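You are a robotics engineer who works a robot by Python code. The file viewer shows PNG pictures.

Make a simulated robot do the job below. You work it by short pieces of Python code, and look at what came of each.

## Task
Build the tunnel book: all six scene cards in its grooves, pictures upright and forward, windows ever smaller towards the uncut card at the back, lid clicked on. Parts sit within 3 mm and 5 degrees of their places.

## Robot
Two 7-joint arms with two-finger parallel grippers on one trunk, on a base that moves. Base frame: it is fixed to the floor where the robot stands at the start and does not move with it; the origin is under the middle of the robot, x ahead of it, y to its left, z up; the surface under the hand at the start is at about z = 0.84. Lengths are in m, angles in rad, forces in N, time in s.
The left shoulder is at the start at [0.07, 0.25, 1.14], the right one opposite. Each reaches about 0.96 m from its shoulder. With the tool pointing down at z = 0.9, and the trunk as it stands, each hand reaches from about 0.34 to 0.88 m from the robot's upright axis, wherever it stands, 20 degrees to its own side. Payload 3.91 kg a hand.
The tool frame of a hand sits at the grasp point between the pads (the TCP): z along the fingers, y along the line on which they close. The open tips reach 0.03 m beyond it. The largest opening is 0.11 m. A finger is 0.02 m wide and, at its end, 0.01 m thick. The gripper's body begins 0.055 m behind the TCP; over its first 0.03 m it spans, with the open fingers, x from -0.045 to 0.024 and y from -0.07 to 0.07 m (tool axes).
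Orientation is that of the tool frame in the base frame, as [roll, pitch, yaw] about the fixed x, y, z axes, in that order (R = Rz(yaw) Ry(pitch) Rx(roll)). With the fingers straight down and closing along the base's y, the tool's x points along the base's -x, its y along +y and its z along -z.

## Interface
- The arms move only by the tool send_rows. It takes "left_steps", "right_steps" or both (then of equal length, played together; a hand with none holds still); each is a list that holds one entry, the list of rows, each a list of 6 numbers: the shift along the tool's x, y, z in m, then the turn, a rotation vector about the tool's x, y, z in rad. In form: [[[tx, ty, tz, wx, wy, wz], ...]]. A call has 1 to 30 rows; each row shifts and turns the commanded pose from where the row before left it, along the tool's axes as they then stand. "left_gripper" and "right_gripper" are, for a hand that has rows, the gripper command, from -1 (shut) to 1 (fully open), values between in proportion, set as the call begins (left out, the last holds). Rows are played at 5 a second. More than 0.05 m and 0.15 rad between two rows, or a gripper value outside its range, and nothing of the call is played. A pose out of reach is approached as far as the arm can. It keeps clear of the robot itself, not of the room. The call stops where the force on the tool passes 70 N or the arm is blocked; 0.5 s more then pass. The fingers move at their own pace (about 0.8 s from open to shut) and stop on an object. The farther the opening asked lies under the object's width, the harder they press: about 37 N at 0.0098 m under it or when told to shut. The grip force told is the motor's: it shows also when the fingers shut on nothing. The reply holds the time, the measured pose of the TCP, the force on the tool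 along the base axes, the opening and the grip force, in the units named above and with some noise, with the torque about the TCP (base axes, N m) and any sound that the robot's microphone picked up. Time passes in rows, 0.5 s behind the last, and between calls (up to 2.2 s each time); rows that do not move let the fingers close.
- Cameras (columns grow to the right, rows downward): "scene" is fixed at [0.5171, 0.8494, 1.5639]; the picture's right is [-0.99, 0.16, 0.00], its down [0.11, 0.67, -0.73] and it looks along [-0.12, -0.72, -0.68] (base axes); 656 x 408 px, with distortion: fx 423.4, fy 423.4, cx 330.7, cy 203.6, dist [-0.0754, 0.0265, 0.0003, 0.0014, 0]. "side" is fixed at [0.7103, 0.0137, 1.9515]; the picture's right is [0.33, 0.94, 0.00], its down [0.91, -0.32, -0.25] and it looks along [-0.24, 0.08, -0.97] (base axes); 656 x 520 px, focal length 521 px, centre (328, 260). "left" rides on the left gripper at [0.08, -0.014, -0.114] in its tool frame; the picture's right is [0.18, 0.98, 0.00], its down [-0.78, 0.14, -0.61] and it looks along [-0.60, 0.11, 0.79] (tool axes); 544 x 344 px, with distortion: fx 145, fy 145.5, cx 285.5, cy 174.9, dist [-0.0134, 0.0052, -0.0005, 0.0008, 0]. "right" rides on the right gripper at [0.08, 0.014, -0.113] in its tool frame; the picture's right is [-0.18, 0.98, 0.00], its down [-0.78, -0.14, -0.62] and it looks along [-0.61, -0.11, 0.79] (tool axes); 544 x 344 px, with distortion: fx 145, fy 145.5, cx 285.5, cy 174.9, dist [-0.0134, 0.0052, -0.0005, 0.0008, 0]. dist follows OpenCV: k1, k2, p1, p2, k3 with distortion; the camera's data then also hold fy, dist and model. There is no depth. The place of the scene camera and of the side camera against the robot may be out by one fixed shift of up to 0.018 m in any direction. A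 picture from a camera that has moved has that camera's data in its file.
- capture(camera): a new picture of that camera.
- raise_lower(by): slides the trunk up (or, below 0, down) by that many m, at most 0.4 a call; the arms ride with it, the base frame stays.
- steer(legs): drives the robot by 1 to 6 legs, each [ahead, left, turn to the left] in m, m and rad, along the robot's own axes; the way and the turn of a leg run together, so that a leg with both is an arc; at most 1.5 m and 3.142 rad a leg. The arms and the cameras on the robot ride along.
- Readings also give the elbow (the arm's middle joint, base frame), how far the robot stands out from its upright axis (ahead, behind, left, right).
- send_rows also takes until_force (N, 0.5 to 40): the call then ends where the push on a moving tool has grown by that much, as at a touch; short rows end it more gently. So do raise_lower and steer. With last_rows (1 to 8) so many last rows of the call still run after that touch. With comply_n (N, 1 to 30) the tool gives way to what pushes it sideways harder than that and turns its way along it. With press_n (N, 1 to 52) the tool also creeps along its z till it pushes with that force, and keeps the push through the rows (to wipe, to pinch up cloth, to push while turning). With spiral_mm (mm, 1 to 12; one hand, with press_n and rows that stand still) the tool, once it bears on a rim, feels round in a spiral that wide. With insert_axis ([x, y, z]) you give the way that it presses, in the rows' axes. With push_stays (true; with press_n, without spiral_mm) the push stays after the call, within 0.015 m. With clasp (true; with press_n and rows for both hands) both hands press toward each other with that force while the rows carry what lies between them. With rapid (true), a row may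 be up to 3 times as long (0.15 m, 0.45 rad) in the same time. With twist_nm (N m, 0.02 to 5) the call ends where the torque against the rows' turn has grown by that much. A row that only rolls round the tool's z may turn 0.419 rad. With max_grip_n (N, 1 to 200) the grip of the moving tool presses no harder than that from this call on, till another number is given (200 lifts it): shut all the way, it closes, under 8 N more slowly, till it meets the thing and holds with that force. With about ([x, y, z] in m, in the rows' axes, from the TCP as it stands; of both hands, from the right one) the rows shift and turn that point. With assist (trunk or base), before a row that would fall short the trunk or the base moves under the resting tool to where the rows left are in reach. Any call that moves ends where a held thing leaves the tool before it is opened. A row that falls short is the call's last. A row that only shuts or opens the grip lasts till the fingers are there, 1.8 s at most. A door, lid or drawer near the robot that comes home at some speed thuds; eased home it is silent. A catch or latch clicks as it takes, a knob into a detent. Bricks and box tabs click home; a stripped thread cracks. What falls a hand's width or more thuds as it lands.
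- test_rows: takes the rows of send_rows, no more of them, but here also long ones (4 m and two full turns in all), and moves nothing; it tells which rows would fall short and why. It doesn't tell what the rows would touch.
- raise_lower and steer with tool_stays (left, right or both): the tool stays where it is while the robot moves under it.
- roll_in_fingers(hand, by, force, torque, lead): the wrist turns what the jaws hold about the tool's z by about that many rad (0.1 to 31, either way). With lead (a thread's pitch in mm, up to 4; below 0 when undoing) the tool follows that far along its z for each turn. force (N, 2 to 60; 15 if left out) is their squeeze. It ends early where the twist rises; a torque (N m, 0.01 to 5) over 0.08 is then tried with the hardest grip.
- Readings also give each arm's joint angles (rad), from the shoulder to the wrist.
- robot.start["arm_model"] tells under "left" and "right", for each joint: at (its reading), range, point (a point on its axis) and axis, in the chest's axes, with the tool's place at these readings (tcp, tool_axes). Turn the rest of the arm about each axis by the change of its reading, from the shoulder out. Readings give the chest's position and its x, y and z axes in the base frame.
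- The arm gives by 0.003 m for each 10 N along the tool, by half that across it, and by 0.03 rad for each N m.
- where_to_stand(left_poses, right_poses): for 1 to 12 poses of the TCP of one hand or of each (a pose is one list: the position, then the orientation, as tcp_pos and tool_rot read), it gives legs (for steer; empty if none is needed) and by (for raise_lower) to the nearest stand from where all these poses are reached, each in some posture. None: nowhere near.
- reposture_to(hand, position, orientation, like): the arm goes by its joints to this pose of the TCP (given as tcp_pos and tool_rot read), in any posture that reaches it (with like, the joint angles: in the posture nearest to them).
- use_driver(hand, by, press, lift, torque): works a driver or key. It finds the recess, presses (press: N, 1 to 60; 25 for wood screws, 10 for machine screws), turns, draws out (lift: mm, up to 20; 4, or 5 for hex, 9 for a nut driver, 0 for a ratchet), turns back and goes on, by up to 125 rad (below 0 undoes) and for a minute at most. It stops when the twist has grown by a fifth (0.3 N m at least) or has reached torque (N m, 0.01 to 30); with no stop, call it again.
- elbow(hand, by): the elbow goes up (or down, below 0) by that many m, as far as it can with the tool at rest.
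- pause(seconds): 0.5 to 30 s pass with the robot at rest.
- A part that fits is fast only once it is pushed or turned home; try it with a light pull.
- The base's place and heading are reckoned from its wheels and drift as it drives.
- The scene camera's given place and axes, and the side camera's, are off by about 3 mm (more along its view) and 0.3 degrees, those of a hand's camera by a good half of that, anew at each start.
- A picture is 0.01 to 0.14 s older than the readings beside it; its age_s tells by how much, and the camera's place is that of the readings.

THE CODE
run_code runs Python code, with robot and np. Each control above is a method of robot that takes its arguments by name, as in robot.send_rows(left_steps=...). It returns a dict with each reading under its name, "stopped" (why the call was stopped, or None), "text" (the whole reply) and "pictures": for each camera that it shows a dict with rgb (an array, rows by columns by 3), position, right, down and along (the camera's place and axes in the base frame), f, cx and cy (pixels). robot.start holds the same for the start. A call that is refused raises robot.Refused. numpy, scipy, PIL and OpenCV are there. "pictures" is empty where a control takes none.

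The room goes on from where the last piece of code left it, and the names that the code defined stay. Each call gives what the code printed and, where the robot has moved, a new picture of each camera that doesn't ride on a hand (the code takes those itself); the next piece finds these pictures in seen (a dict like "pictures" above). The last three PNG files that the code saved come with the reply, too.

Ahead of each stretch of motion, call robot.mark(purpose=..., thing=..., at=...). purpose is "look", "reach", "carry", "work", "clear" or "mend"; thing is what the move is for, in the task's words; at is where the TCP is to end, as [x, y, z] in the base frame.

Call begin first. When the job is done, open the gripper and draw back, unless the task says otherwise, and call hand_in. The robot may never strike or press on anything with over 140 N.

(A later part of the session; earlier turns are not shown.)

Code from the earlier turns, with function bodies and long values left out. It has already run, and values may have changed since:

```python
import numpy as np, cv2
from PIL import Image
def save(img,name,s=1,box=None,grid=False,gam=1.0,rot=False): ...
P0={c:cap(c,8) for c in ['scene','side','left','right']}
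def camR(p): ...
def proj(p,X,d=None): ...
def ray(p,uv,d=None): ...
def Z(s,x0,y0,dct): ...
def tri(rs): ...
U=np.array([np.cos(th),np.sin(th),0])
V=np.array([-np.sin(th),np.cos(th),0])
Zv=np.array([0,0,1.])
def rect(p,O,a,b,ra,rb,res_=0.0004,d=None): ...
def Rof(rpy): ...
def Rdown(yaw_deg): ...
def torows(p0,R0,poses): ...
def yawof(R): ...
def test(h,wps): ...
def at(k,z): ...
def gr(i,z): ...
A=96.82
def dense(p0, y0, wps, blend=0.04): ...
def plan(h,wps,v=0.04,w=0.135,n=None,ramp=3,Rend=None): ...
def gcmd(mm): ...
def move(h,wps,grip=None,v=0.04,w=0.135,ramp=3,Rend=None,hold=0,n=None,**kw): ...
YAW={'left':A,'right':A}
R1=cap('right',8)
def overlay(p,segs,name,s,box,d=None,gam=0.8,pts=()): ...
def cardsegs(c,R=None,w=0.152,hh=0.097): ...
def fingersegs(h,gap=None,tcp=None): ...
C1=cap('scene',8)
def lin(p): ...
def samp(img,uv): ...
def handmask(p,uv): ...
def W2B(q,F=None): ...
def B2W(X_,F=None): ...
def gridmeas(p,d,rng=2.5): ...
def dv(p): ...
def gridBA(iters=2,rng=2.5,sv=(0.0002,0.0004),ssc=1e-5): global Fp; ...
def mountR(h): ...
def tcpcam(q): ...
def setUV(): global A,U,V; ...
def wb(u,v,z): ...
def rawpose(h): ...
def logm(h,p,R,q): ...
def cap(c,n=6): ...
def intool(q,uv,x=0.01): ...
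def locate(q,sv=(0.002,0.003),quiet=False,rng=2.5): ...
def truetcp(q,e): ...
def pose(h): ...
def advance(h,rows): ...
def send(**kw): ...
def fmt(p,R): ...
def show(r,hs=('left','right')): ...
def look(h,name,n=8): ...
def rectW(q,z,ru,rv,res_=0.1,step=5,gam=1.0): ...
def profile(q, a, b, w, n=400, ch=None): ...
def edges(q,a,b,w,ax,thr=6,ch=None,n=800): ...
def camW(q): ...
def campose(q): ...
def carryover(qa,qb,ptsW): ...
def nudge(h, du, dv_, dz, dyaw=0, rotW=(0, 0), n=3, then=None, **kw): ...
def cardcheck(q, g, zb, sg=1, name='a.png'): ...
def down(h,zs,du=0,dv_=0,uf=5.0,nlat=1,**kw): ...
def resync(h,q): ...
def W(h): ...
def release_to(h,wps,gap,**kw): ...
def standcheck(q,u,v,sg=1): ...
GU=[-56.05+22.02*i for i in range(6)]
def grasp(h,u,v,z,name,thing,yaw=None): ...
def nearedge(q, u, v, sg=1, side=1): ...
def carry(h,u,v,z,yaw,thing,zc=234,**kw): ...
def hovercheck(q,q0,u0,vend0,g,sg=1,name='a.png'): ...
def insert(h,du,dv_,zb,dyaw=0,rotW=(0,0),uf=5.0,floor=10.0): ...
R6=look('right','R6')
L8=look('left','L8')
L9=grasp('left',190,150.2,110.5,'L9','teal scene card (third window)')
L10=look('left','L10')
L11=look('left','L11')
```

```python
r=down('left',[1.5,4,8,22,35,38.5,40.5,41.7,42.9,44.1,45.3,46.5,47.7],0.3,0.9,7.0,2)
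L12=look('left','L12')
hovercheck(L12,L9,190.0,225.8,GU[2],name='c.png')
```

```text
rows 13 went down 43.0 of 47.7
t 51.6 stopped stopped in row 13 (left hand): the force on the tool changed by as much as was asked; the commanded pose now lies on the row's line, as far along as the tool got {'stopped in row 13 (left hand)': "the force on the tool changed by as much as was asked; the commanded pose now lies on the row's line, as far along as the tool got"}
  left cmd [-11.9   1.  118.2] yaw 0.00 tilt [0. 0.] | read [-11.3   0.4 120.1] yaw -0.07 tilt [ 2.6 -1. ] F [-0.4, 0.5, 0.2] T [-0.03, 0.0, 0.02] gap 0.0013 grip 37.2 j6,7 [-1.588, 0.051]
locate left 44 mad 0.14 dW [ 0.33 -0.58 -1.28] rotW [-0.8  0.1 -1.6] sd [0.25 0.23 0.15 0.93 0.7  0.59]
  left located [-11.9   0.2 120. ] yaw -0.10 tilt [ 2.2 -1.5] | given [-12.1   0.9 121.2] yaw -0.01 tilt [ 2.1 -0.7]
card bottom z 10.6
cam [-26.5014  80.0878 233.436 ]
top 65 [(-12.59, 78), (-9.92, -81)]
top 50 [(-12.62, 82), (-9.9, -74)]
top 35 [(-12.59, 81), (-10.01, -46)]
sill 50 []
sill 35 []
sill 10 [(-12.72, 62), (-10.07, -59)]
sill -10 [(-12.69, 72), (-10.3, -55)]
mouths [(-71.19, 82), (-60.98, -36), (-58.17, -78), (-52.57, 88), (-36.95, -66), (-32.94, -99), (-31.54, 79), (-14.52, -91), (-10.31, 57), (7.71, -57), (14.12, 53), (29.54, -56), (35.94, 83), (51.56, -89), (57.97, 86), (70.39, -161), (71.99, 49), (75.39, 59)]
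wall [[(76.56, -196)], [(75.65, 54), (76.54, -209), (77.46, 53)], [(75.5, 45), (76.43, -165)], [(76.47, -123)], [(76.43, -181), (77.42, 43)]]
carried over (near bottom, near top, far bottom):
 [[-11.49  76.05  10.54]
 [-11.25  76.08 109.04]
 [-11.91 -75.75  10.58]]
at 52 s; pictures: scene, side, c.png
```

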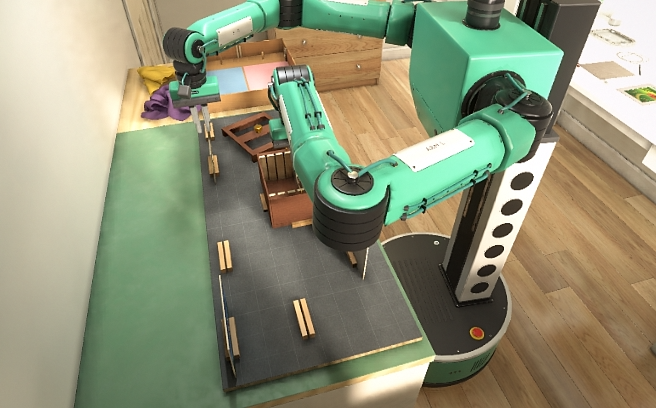

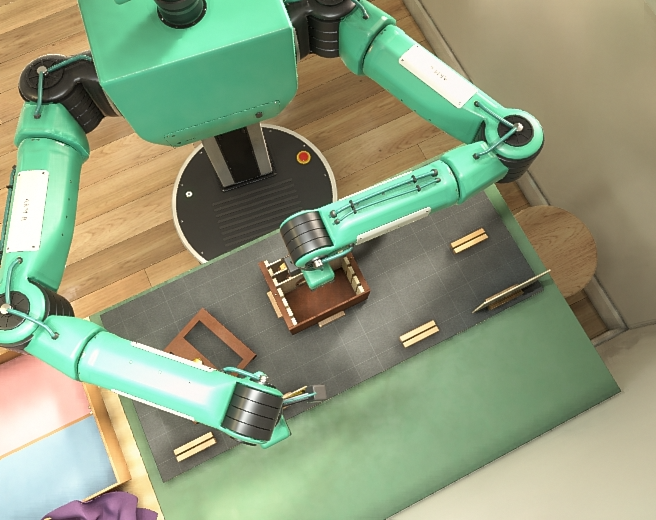

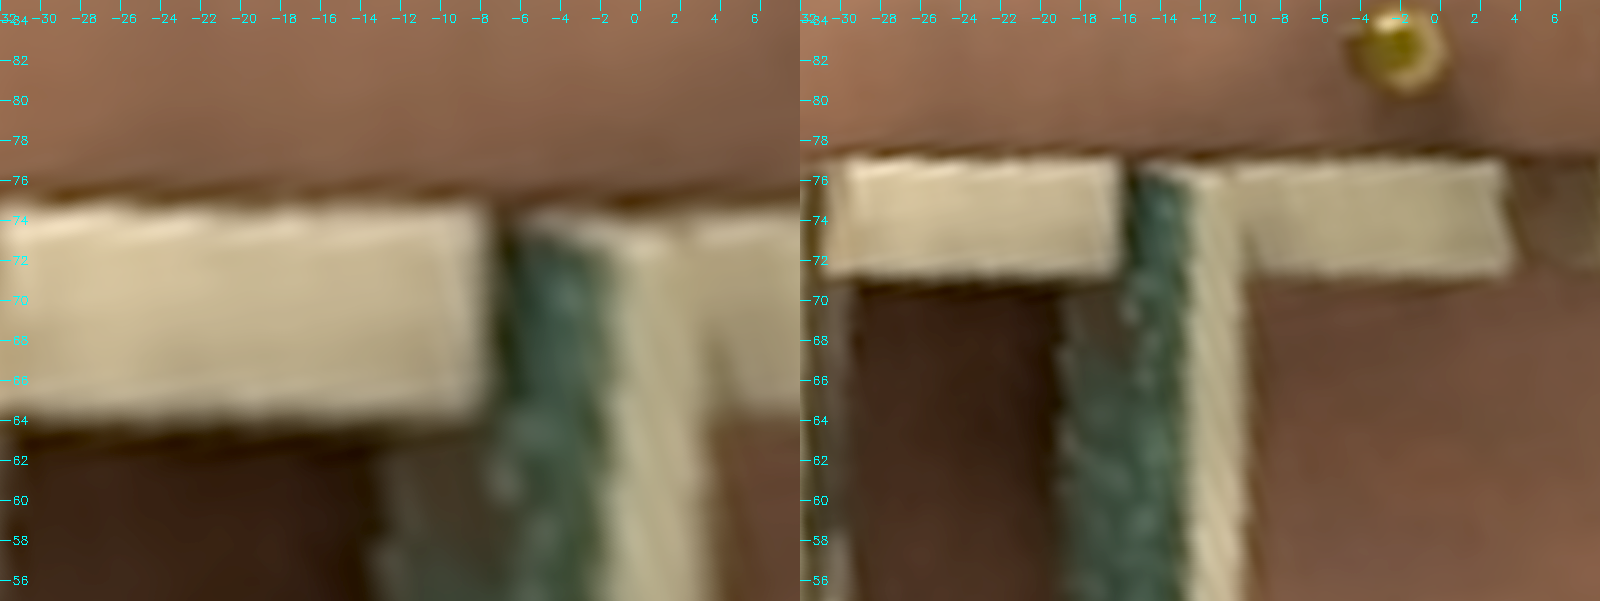

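```python
resync('left',L12)
robot.mark(purpose='clear',thing='teal scene card',at=wb(*W('left')).tolist())
p=release_to('left',None,11)
robot.mark(purpose='reach',thing='scene card with the smallest window',at=wb(-80,210,154).tolist())
r=move('left',[(wb(p[0],p[1],150),A,0.001),(wb(p[0],p[1],190),A,0.04),(wb(-80,210,185),A,0.03),(wb(-80,210,154),A)])
L13=look('left','L13'); R7=look('right','R7')
standcheck(L13,-80,210); standcheck(R7,190,-180)
save(L13['f32'],'a.png',6,(190,10,420,200),True,0.8)
S3=cap('side',8); save(S3['f32'],'b.png',9,(245,215,385,345),True,0.8)
```

```text
gap 0.0114 F [-0.3, -0.1, -0.2]
t 55.3 stopped None {}
  left cmd [-80. 210. 154.] yaw -0.00 tilt [0. 0.] | read [-76.9 211.2 153.1] yaw -0.07 tilt [-0.6  1. ] F [0.1, 1.0, -0.7] T [-0.02, 0.05, 0.0] gap 0.0114 grip 0.1 j6,7 [-1.688, -0.208]
locate left 107 mad 0.10 dW [-0.07  0.46 -0.38] rotW [0.6 1.6 0.5] sd [0.22 0.25 0.17 0.8  0.65 0.54]
  left located [-78.3 210.9 154.6] yaw -0.00 tilt [-0.2  2.2] | given [-78.1 210.4 155. ] yaw -0.03 tilt [-1.8  1.6]
locate right 65 mad 0.10 dW [-0.81 -0.4  -0.73] rotW [-0.4  3.4 -0.7] sd [0.23 0.33 0.25 1.03 0.74 0.68]
  right located [ 192.7 -178.8  152.6] yaw -0.14 tilt [5.6 4.1] | given [ 193.9 -178.3  153.2] yaw -0.10 tilt [2.2 4.5]
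cam [-93.3706 290.3325 268.3298]
top [[(-85.34, 29), (-82.6, -65)], [(-86.33, -51), (-84.99, 78), (-82.9, -42)], [(-84.96, 40), (-82.75, -38)], []]
end [(285.26, 49), (287.0, -105)]
cam [207.0595 -98.4231 266.1377]
top [[(184.47, 111), (187.32, -123)], [(184.48, 122), (187.19, -112)], [(181.36, -43), (184.54, 88), (186.95, -89), (192.04, 36)], [(184.05, 69), (187.19, -82), (191.63, 52)]]
end [(-104.34, -133)]
at 55 s; pictures: scene, side, a.png, b.png
```

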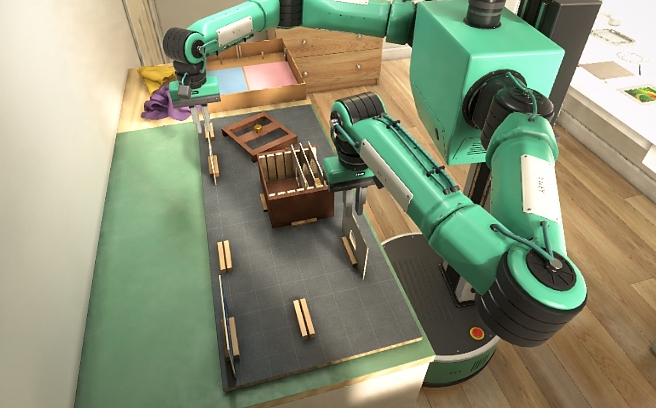

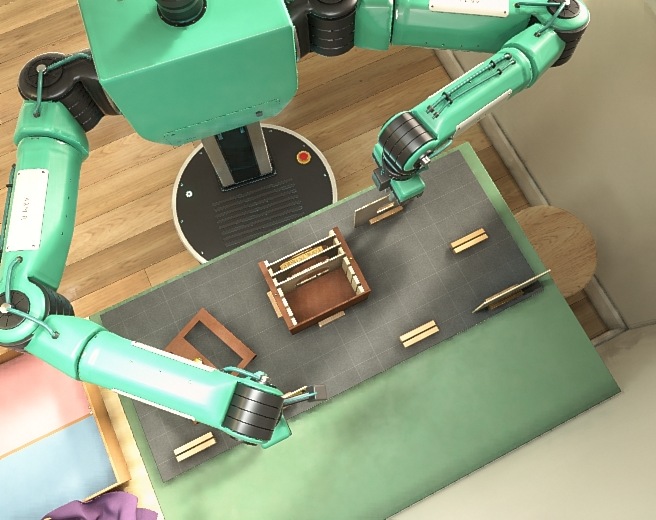

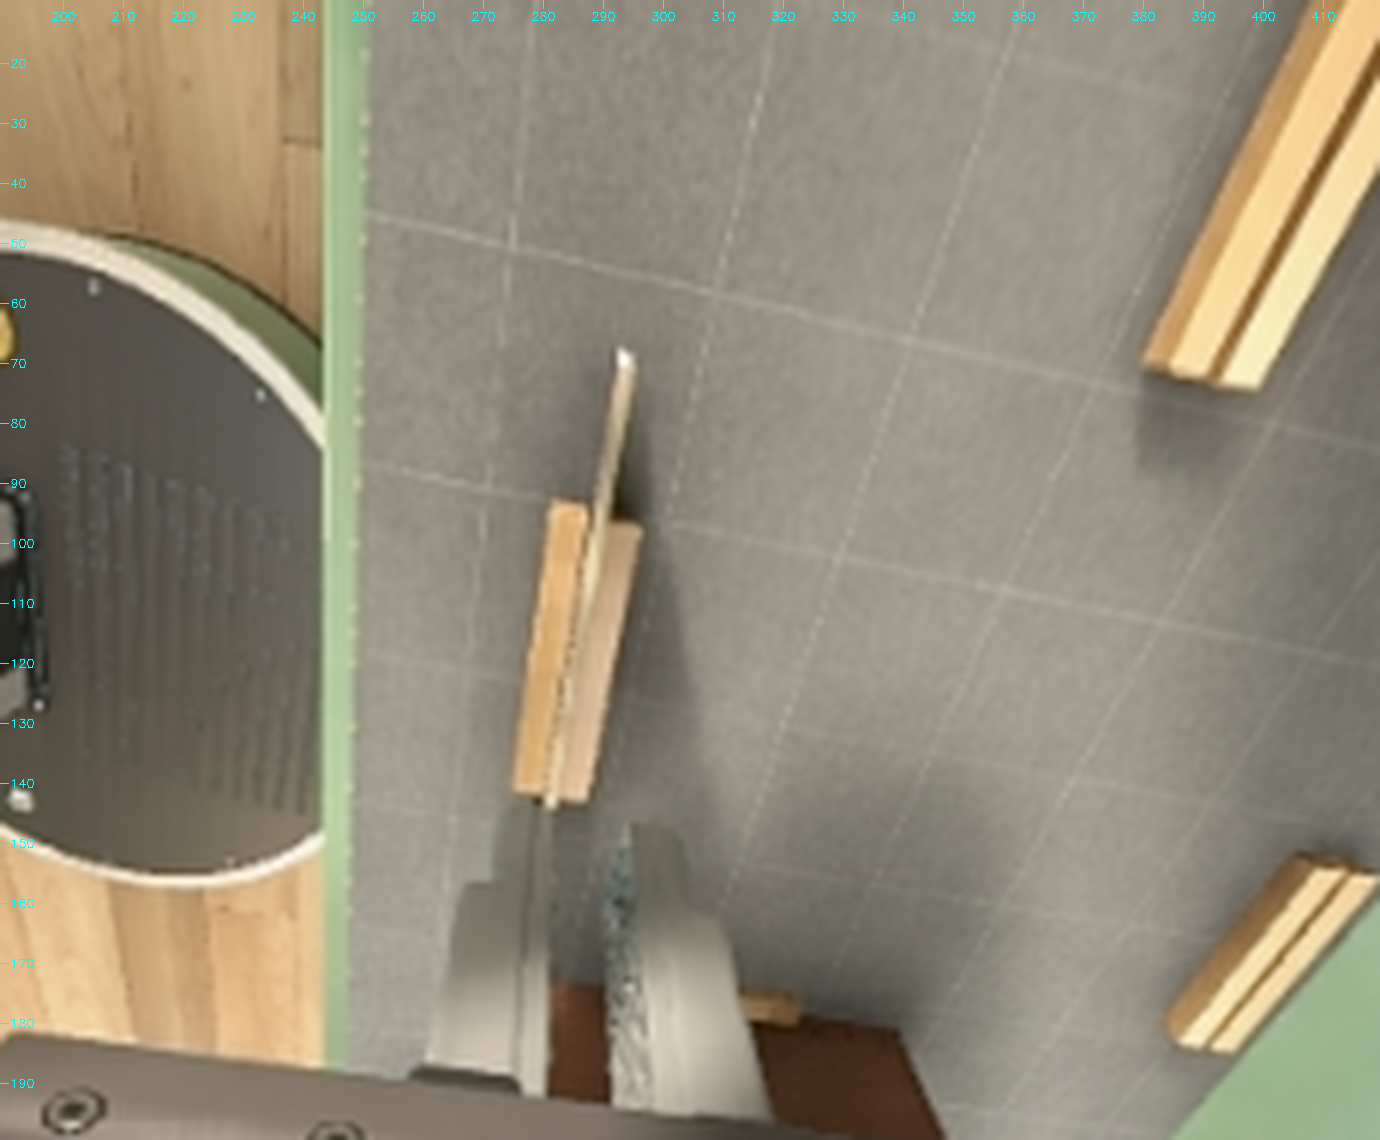

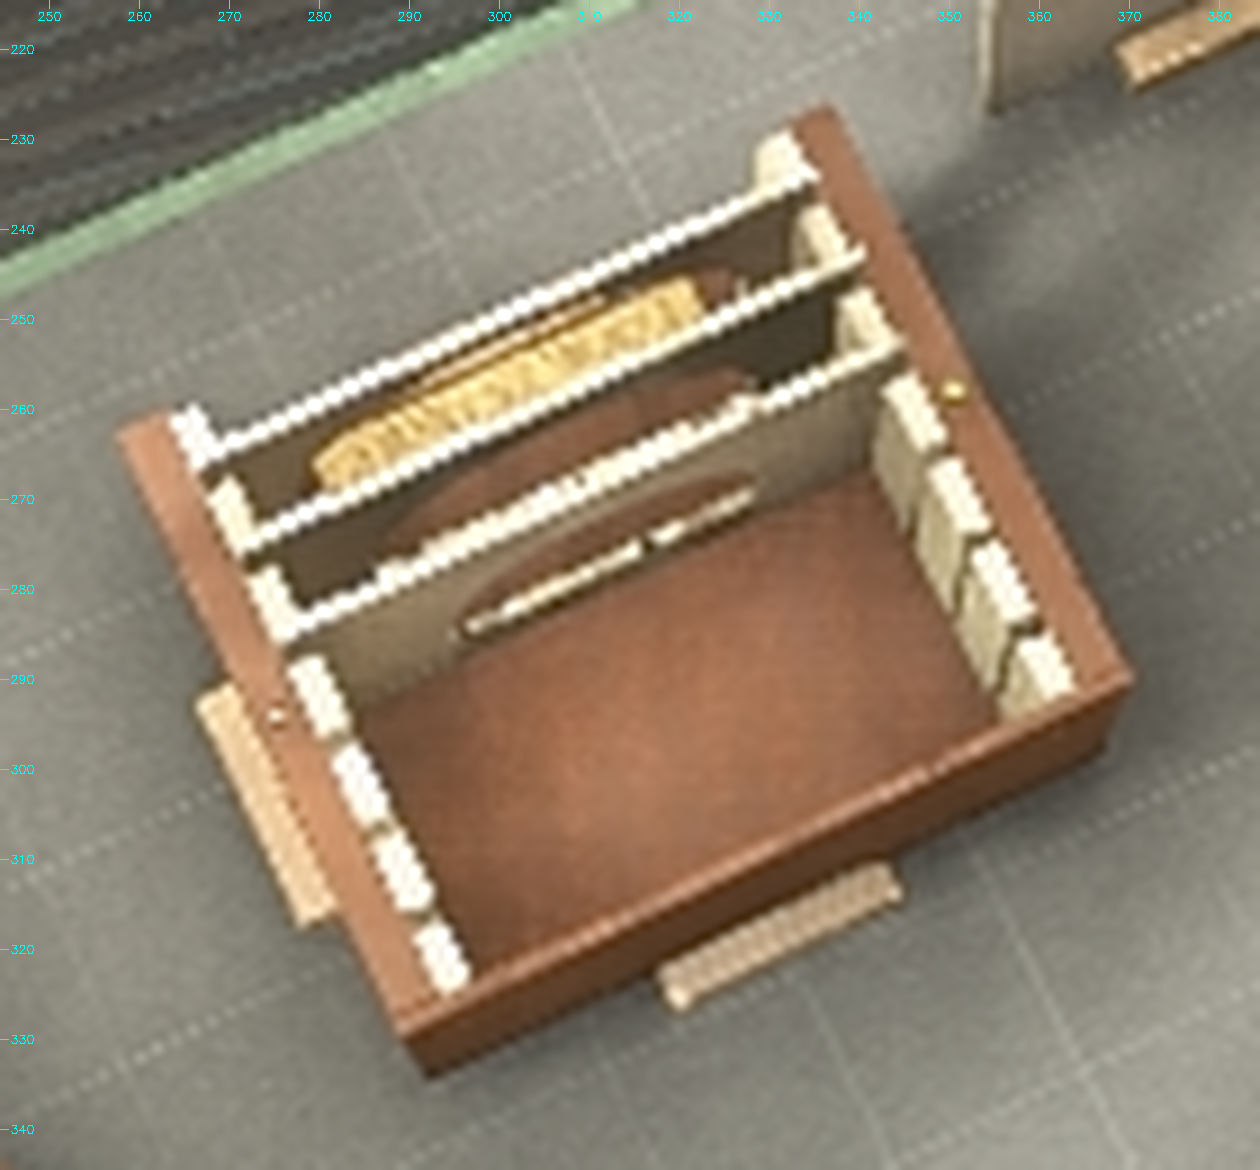

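```python
def grasp(h,u,v,z,name,thing,gap=24):
    yaw=YAW[h]
    robot.mark(purpose='reach',thing=thing,at=wb(u,v,z).tolist())
    move(h,[(wb(u,v,140),yaw,0.01),(wb(u,v,z),yaw)],grip=gap,v=0.014,ramp=3)
    r=send(**{h+'_steps':[[[0.]*6]],h+'_gripper':-1}); show(r,(h,))
    return look(h,name)
resync('right',R7)
R8=grasp('right',190.2,-180.0,111.5,'R8','yellow scene card (fourth window)')
nearedge(R8,190,-180,1,-1)
overlay(R8,[],'a.png',7,(230,40,350,200));
p=W('right')
wpsY=[(wb(p[0],p[1],p[2]+25),A,0.001),(wb(p[0],p[1],238),A,0.045),(wb(GU[3],0,238),A-180,0.02),(wb(GU[3],0,206),A-180)]
rows,ps=plan('right',wpsY,v=0.045,w=0.148,ramp=2.5); print(len(rows))
for (q,R),w in zip(ps,rows): print(fmt(q,R),round(yawof(R),1),np.round(np.linalg.norm(w[3:]),3))
```

```text
t 56.8 stopped None {}
  right cmd [ 190.2 -180.   111.5] yaw -0.00 tilt [ 0. -0.] | read [ 190.4 -180.   112.7] yaw -0.01 tilt [-5.6  0. ] F [0.3, -0.1, -0.6] T [-0.01, 0.03, -0.01] gap 0.0244 grip 0.1 j6,7 [1.564, -0.759]
t 57.4 stopped None {'left_mean force': [-0.04, -0.44, -0.07], 'right_mean force': [0.04, -0.03, -0.46]}
  right cmd [ 190.2 -180.   111.5] yaw -0.00 tilt [ 0. -0.] | read [ 190.4 -179.8  112.7] yaw -0.01 tilt [-3.6 -1. ] F [-0.5, -0.4, 0.4] T [-0.02, 0.04, -0.01] gap 0.0013 grip 36.5 j6,7 [1.566, -0.759]
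locate right 66 mad 0.12 dW [-1.05 -0.17 -1.08] rotW [-0.9  3.6 -2. ] sd [0.17 0.25 0.2  0.94 0.65 0.58]
  right located [ 190.3 -179.8  111.5] yaw -0.11 tilt [-0.3 -1.8] | given [ 191.9 -179.5  112.5] yaw 0.01 tilt [-3.9 -0.9]
cam [203.9279 -98.7482 224.6814]
near [(10, [(-107.8, -26), (-106.1, 114), (-104.52, -86)]), (30, [(-106.07, 96), (-104.36, -96)]), (50, [(-106.11, 87), (-104.58, -108)]), (70, [(-107.22, -33), (-106.13, 103), (-104.7, -130)]), (88, [(-104.54, -130)])]
top [[(188.99, 163), (191.78, -142), (193.74, -31)], [(188.68, 146), (191.67, -130)], [(188.82, 130), (191.85, -109)]]
27
[ 190.2 -180.   120.1] yaw 0.00 tilt [ 0. -0.] 96.8 0.0
[ 190.2 -180.   146.1] yaw 0.00 tilt [ 0. -0.] 96.8 0.0
[ 190.2 -180.   189.3] yaw 0.00 tilt [ 0. -0.] 96.8 0.0
[ 184.6 -174.4  222.9] yaw -5.62 tilt [ 0. -0.] 91.2 0.098
[ 176.4 -166.2  232.7] yaw -13.76 tilt [ 0. -0.] 83.1 0.142
[ 168.3 -158.1  236.7] yaw -21.90 tilt [ 0. -0.] 74.9 0.142
[ 160.1 -150.   238. ] yaw -30.04 tilt [ 0. -0.] 66.8 0.142
[ 152.  -141.8  238. ] yaw -38.18 tilt [ 0. -0.] 58.7 0.142
[ 143.8 -133.7  238. ] yaw -46.32 tilt [ 0. -0.] 50.5 0.142
[ 135.7 -125.5  238. ] yaw -54.46 tilt [ 0. -0.] 42.4 0.142
[ 127.5 -117.4  238. ] yaw -62.60 tilt [ 0. -0.] 34.2 0.142
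[ 119.4 -109.3  238. ] yaw -70.74 tilt [ 0. -0.] 26.1 0.142
[ 111.2 -101.1  238. ] yaw -78.88 tilt [ 0. -0.] 18.0 0.142
[103.1 -93.  238. ] yaw -87.02 tilt [ 0. -0.] 9.8 0.142
[ 94.9 -84.8 238. ] yaw 84.84 tilt [ 0. -0.] 1.7 0.142
[ 86.8 -76.7 238. ] yaw 76.70 tilt [ 0. -0.] -6.5 0.142
[ 78.6 -68.6 238. ] yaw 68.56 tilt [ 0. -0.] -14.6 0.142
[ 70.5 -60.4 238. ] yaw 60.42 tilt [ 0. -0.] -22.7 0.142
[ 62.3 -52.3 238. ] yaw 52.28 tilt [ 0. -0.] -30.9 0.142
[ 54.2 -44.1 238. ] yaw 44.14 tilt [ 0. -0.] -39.0 0.142
[ 46.1 -36.  238. ] yaw 36.00 tilt [ 0. -0.] -47.2 0.142
[ 37.9 -27.9 238. ] yaw 27.86 tilt [ 0. -0.] -55.3 0.142
[ 29.8 -19.7 238. ] yaw 19.72 tilt [ 0. -0.] -63.4 0.142
[ 21.6 -11.6 237.8] yaw 11.58 tilt [ 0. -0.] -71.6 0.142
[ 13.5  -3.4 232.9] yaw 3.44 tilt [ 0. -0.] -79.7 0.142
[ 10.    0.  214.6] yaw 0.00 tilt [ 0. -0.] -83.2 0.06
[ 10.   0. 206.] yaw 0.00 tilt [0. 0.] -83.2 0.0
at 57 s; pictures: scene, side, a.png
```

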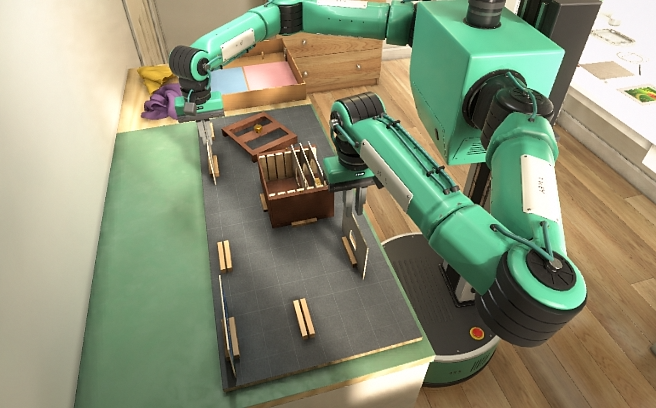

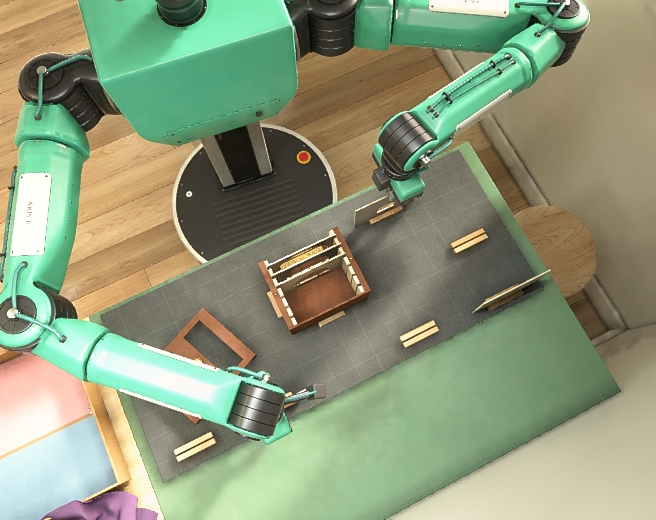

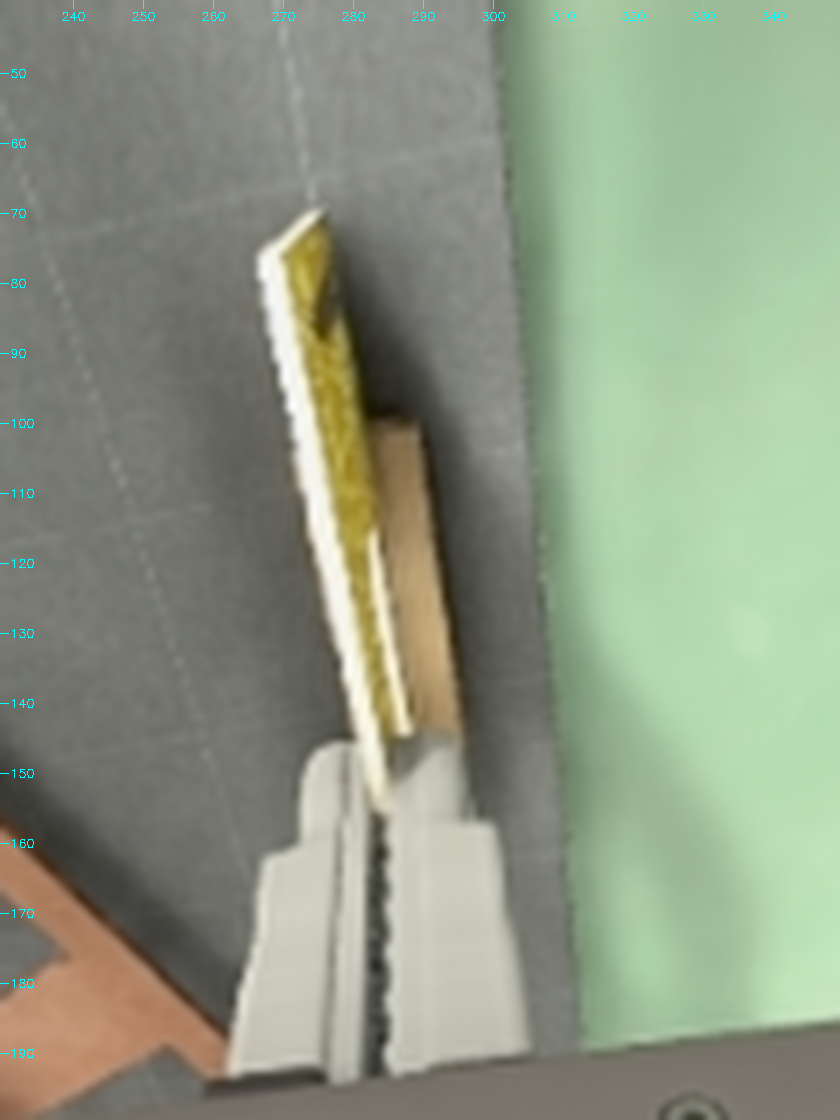

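```python
p=W('right')
wpsY=[(wb(p[0],p[1],p[2]+25),A,0.001),(wb(p[0],p[1],238),A,0.045),(wb(11.2,-5,238),A-180,0.02),(wb(11.2,-5,206),A-180)]
rows,ps=plan('right',wpsY,v=0.04,w=0.145,ramp=3.5); print(len(rows),robot.test_rows(right_steps=[rows])['text'])
robot.mark(purpose='carry',thing='yellow scene card, turned picture forward, into groove four',at=wb(10,-3,121).tolist())
r=move('right',wpsY,v=0.04,w=0.145,ramp=3.5)
R9=look('right','R9')
hovercheck(R9,R8,190.3,-104.75,GU[3],-1)
save(R9['f32'],'b.png',6,(170,10,400,200),True,0.8)
```

```text
28 every row is in reach
t 63.4 stopped None {}
  right cmd [ 11.2  -5.  206. ] yaw 0.00 tilt [-0.  0.] | read [ 10.5  -2.1 207.9] yaw 0.03 tilt [ 2.6 -1. ] F [0.4, 0.0, -0.4] T [0.01, 0.04, -0.01] gap 0.0013 grip 37.3 j6,7 [1.456, 2.932]
locate right 66 mad 0.20 dW [ 1.67  1.56 -1.16] rotW [ 1.3 -1.7  1.6] sd [0.36 0.36 0.21 1.05 0.86 0.72]
  right located [ 10.8  -1.3 206.8] yaw 0.05 tilt [ 2.5 -3.3] | given [  9.   -3.  207.8] yaw -0.04 tilt [ 0.8 -2. ]
card bottom z 96.1
cam [ -3.0062 -82.5226 319.7999]
top 65 [(7.45, 36), (9.36, 101), (12.12, -168)]
top 50 [(9.48, 50), (12.01, -81)]
top 35 [(7.58, -21), (9.23, 65), (12.05, -86)]
sill 50 [(8.55, 40), (11.29, -26)]
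sill 35 [(8.82, 28)]
sill 10 []
sill -10 [(9.42, 44), (12.05, -34)]
mouths [(-71.19, 68), (-57.57, -133), (-37.55, 48), (-33.94, -118), (-30.14, 36), (-13.12, 58), (-10.51, -103), (-8.11, 51), (7.51, -50), (29.54, -48), (35.74, 64), (52.37, -68), (57.77, 74), (70.59, -99)]
wall [[(-76.51, 93)], [(-76.54, 44)], [(-76.53, 54)], [(-76.66, 92)], [(-76.73, 87)]]
carried over (near bottom, near top, far bottom):
 [[ 11.2  -76.13  96.16]
 [ 10.94 -76.29 194.66]
 [ 10.82  75.67  96.4 ]]
at 63 s; pictures: scene, side, a.png, b.png
```

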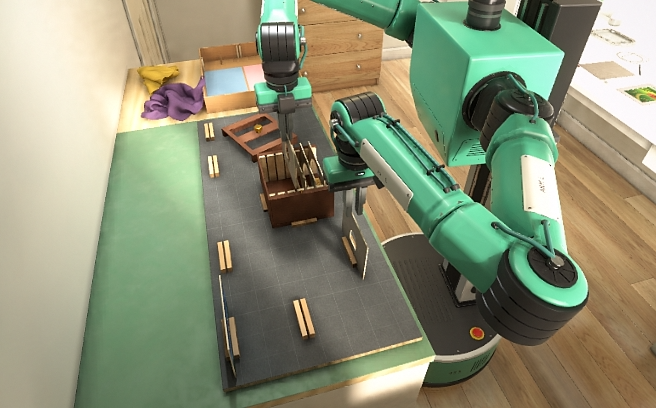

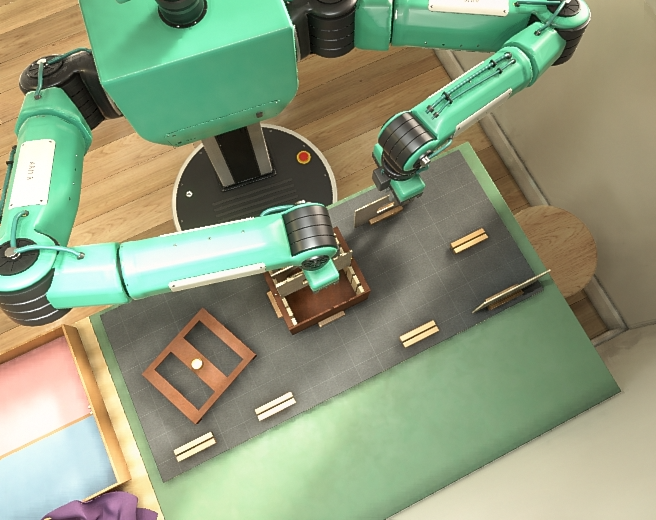

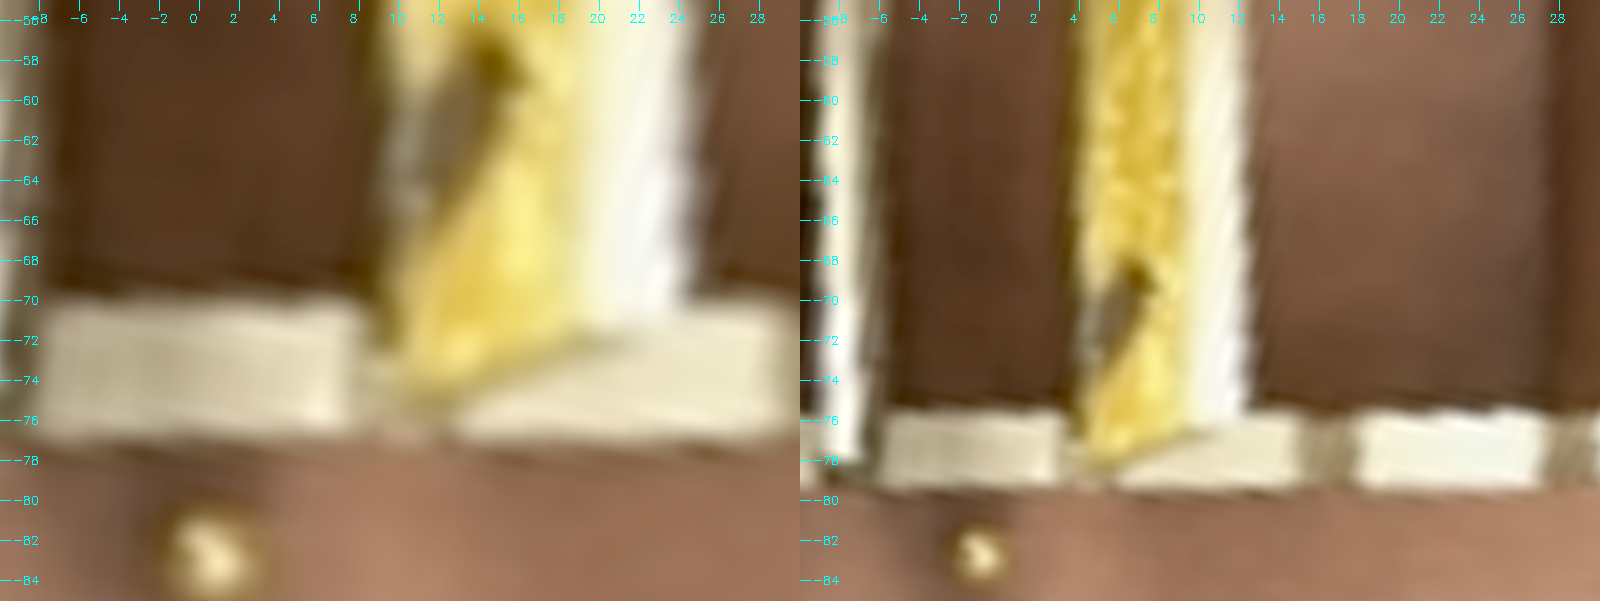

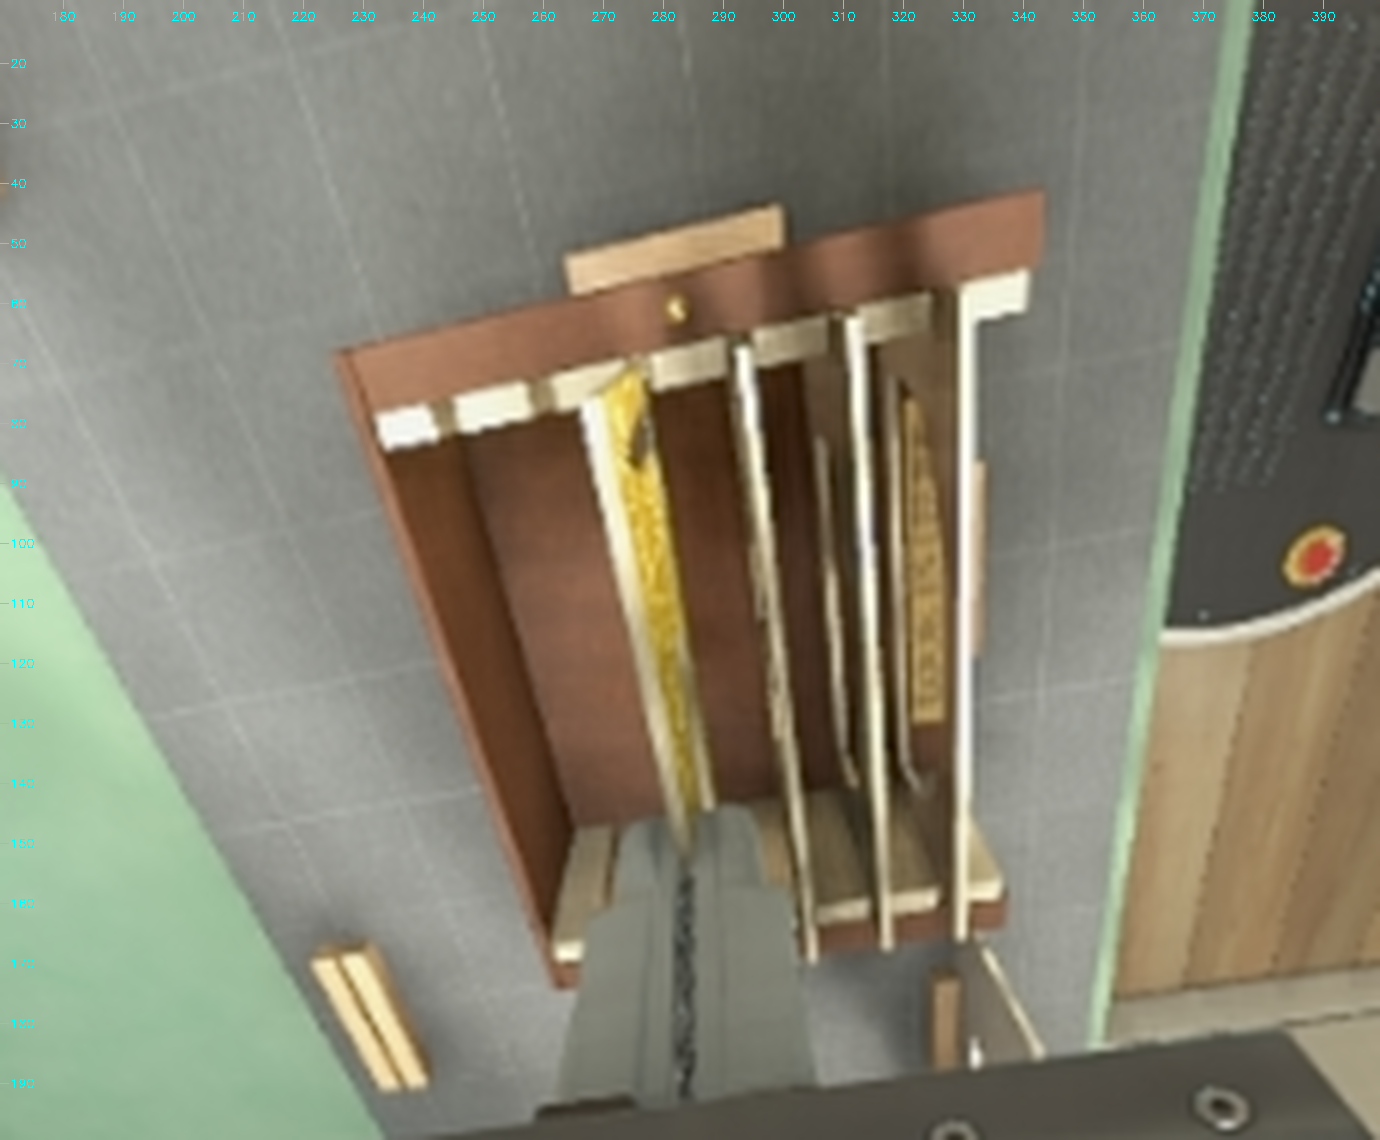

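```python
r=insert('right',-0.2,0.35,96.1,uf=7.0)
R10=look('right','R10')
hovercheck(R10,R8,190.3,-104.75,GU[3],-1,name='c.png')
save(R10['f32'],'b.png',6,(170,10,400,200),True,0.8)
```

```text
rows 19 went down 84.4; floor expected at 86.1
t 69.5 stopped stopped in row 18 (right hand): the force on the tool changed by as much as was asked; the commanded pose now lies on the row's line, as far along as the tool got {}
  right cmd [ 11.   -4.7 121.6] yaw 0.00 tilt [-0.  0.] | read [ 11.4  -3.6 123.5] yaw 0.03 tilt [ 2.6 -1. ] F [-0.2, 0.0, 0.2] T [0.01, 0.03, 0.0] gap 0.0013 grip 36.2 j6,7 [1.333, 2.967]
locate right 50 mad 0.14 dW [ 0.01  1.01 -0.87] rotW [ 2.3 -0.9 -0.5] sd [0.26 0.27 0.18 0.99 0.83 0.68]
  right located [ 11.3  -1.7 122.3] yaw 0.07 tilt [ 2.3 -3.6] | given [ 11.1  -2.9 123. ] yaw 0.10 tilt [ 1.4 -1.3]
card bottom z 11.6
cam [ -2.4326 -82.9382 235.2903]
top 65 [(7.96, 24), (9.87, 159), (12.66, -197)]
top 50 [(9.99, 141), (12.58, -157)]
top 35 [(6.83, -36), (9.85, 57), (12.55, -63)]
sill 50 []
sill 35 []
sill 10 [(9.81, 23)]
sill -10 [(10.16, 39), (12.89, -30)]
mouths [(-70.39, 107), (-60.98, -161), (-51.96, 35), (-39.35, 101), (-36.35, -169), (-29.74, 39), (-13.92, 64), (-10.91, -162), (-7.71, 37), (7.51, -75), (9.11, 35), (11.71, 141), (14.92, -79), (29.74, -79), (35.74, 100), (51.76, -97), (57.77, 84), (70.39, -159), (71.79, 44)]
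wall [[(-76.63, 161)], [(-76.63, 72)], [(-76.69, 61)], [(-76.66, 125)], [(-76.61, 162)]]
carried over (near bottom, near top, far bottom):
 [[ 11.71 -76.47  11.65]
 [ 11.47 -76.66 110.15]
 [ 11.25  75.33  11.94]]
at 69 s; pictures: scene, side, c.png, b.png
```

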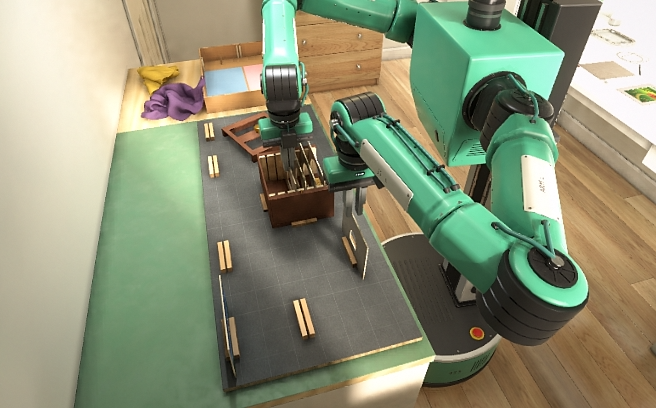

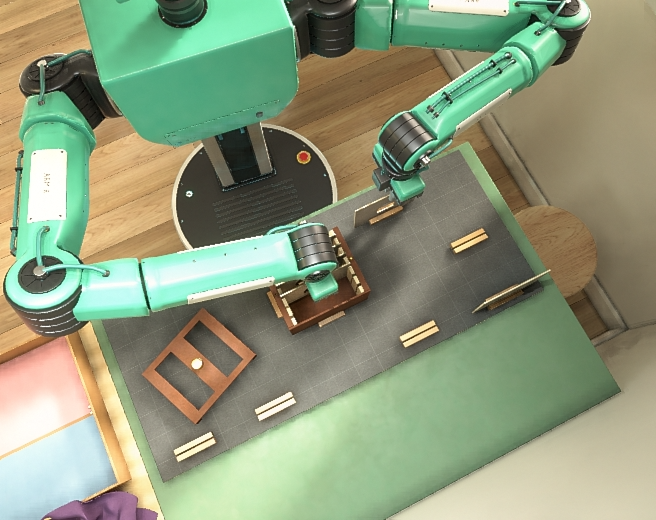

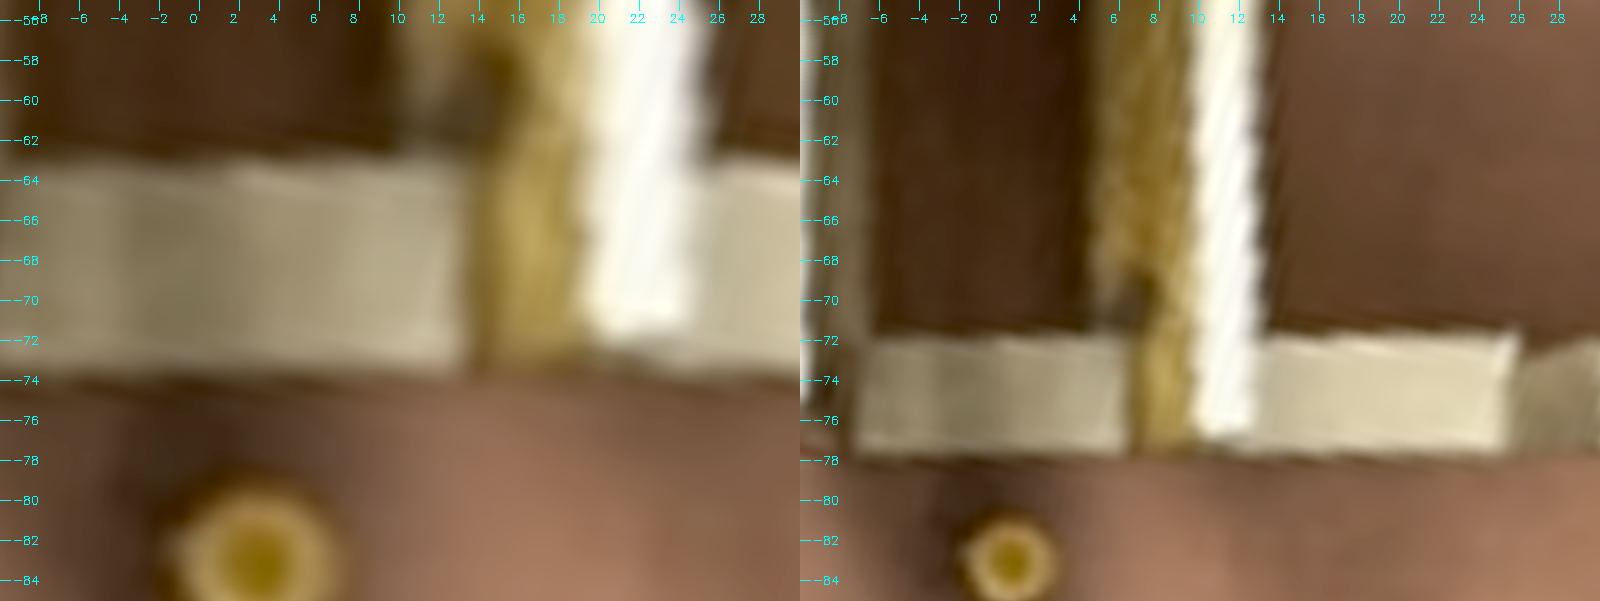

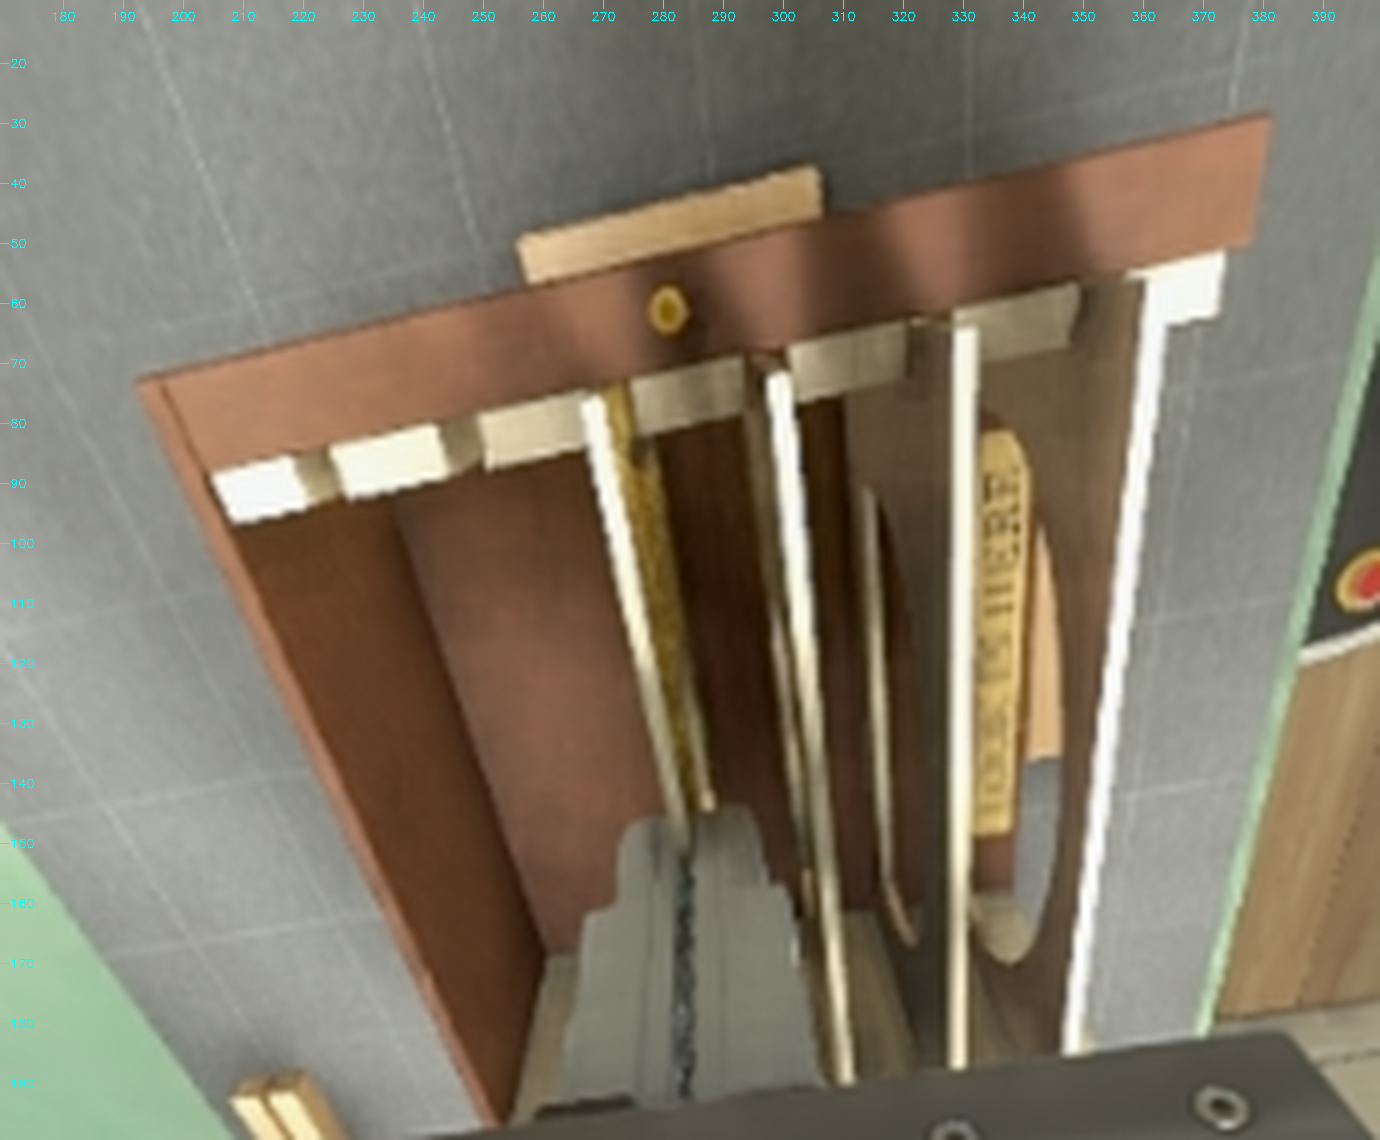

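```python
S4=cap('side',8)
lc=np.array([48.2,-283.6]); la=np.radians(24.0)
def LW(a,b,z): return np.array([lc[0]+a*np.cos(la)-b*np.sin(la),lc[1]+a*np.sin(la)+b*np.cos(la),z])
LA=U*np.cos(la)+V*np.sin(la); LB=-U*np.sin(la)+V*np.cos(la)
def gridlab(im,ra,rb,res_,step=10,flip=True):
    for t in range(int(np.ceil(ra[0]/step))*step,int(ra[1]),step):
        x=int((t-ra[0])/res_); cv2.line(im,(x,0),(x,8),(0,255,255),1); cv2.putText(im,str(t),(x-10,20),0,0.35,(0,255,255),1)
    for t in range(int(np.ceil(rb[0]/step))*step,int(rb[1]),step):
        y=int((rb[1]-t)/res_); cv2.line(im,(0,y),(8,y),(0,255,255),1); cv2.putText(im,str(t),(10,y+4),0,0.35,(0,255,255),1)
    return im
ims=[gridlab(rect(q,wb(*LW(0,0,25)),LA,-LB,(-.085,.085),(-.1,.1),.0003,dv(q)).copy(),(-85,85),(-100,100),.3) for q in (S4,R1,R6)]
Image.fromarray(np.hstack(ims)).save('a.png')
ims=[gridlab(rect(q,wb(*LW(a,0,0)),LB,-Zv,(-.1,.1),(-.05,.01),.00013,dv(q)).copy(),(-100,100),(-10,50),.13,5) for q,a in ((C1,74.5),(R6,74.5),(R1,74.5))]
Image.fromarray(np.vstack(ims)).save('b.png')
Image.fromarray(np.hstack([overlay(C1,[],None,10,(215,105,305,170)),overlay(P0['left'],[],None,10,(45,80,110,145))])).save('c.png')
```

```text
at 69 s; pictures: a.png, b.png, c.png
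```

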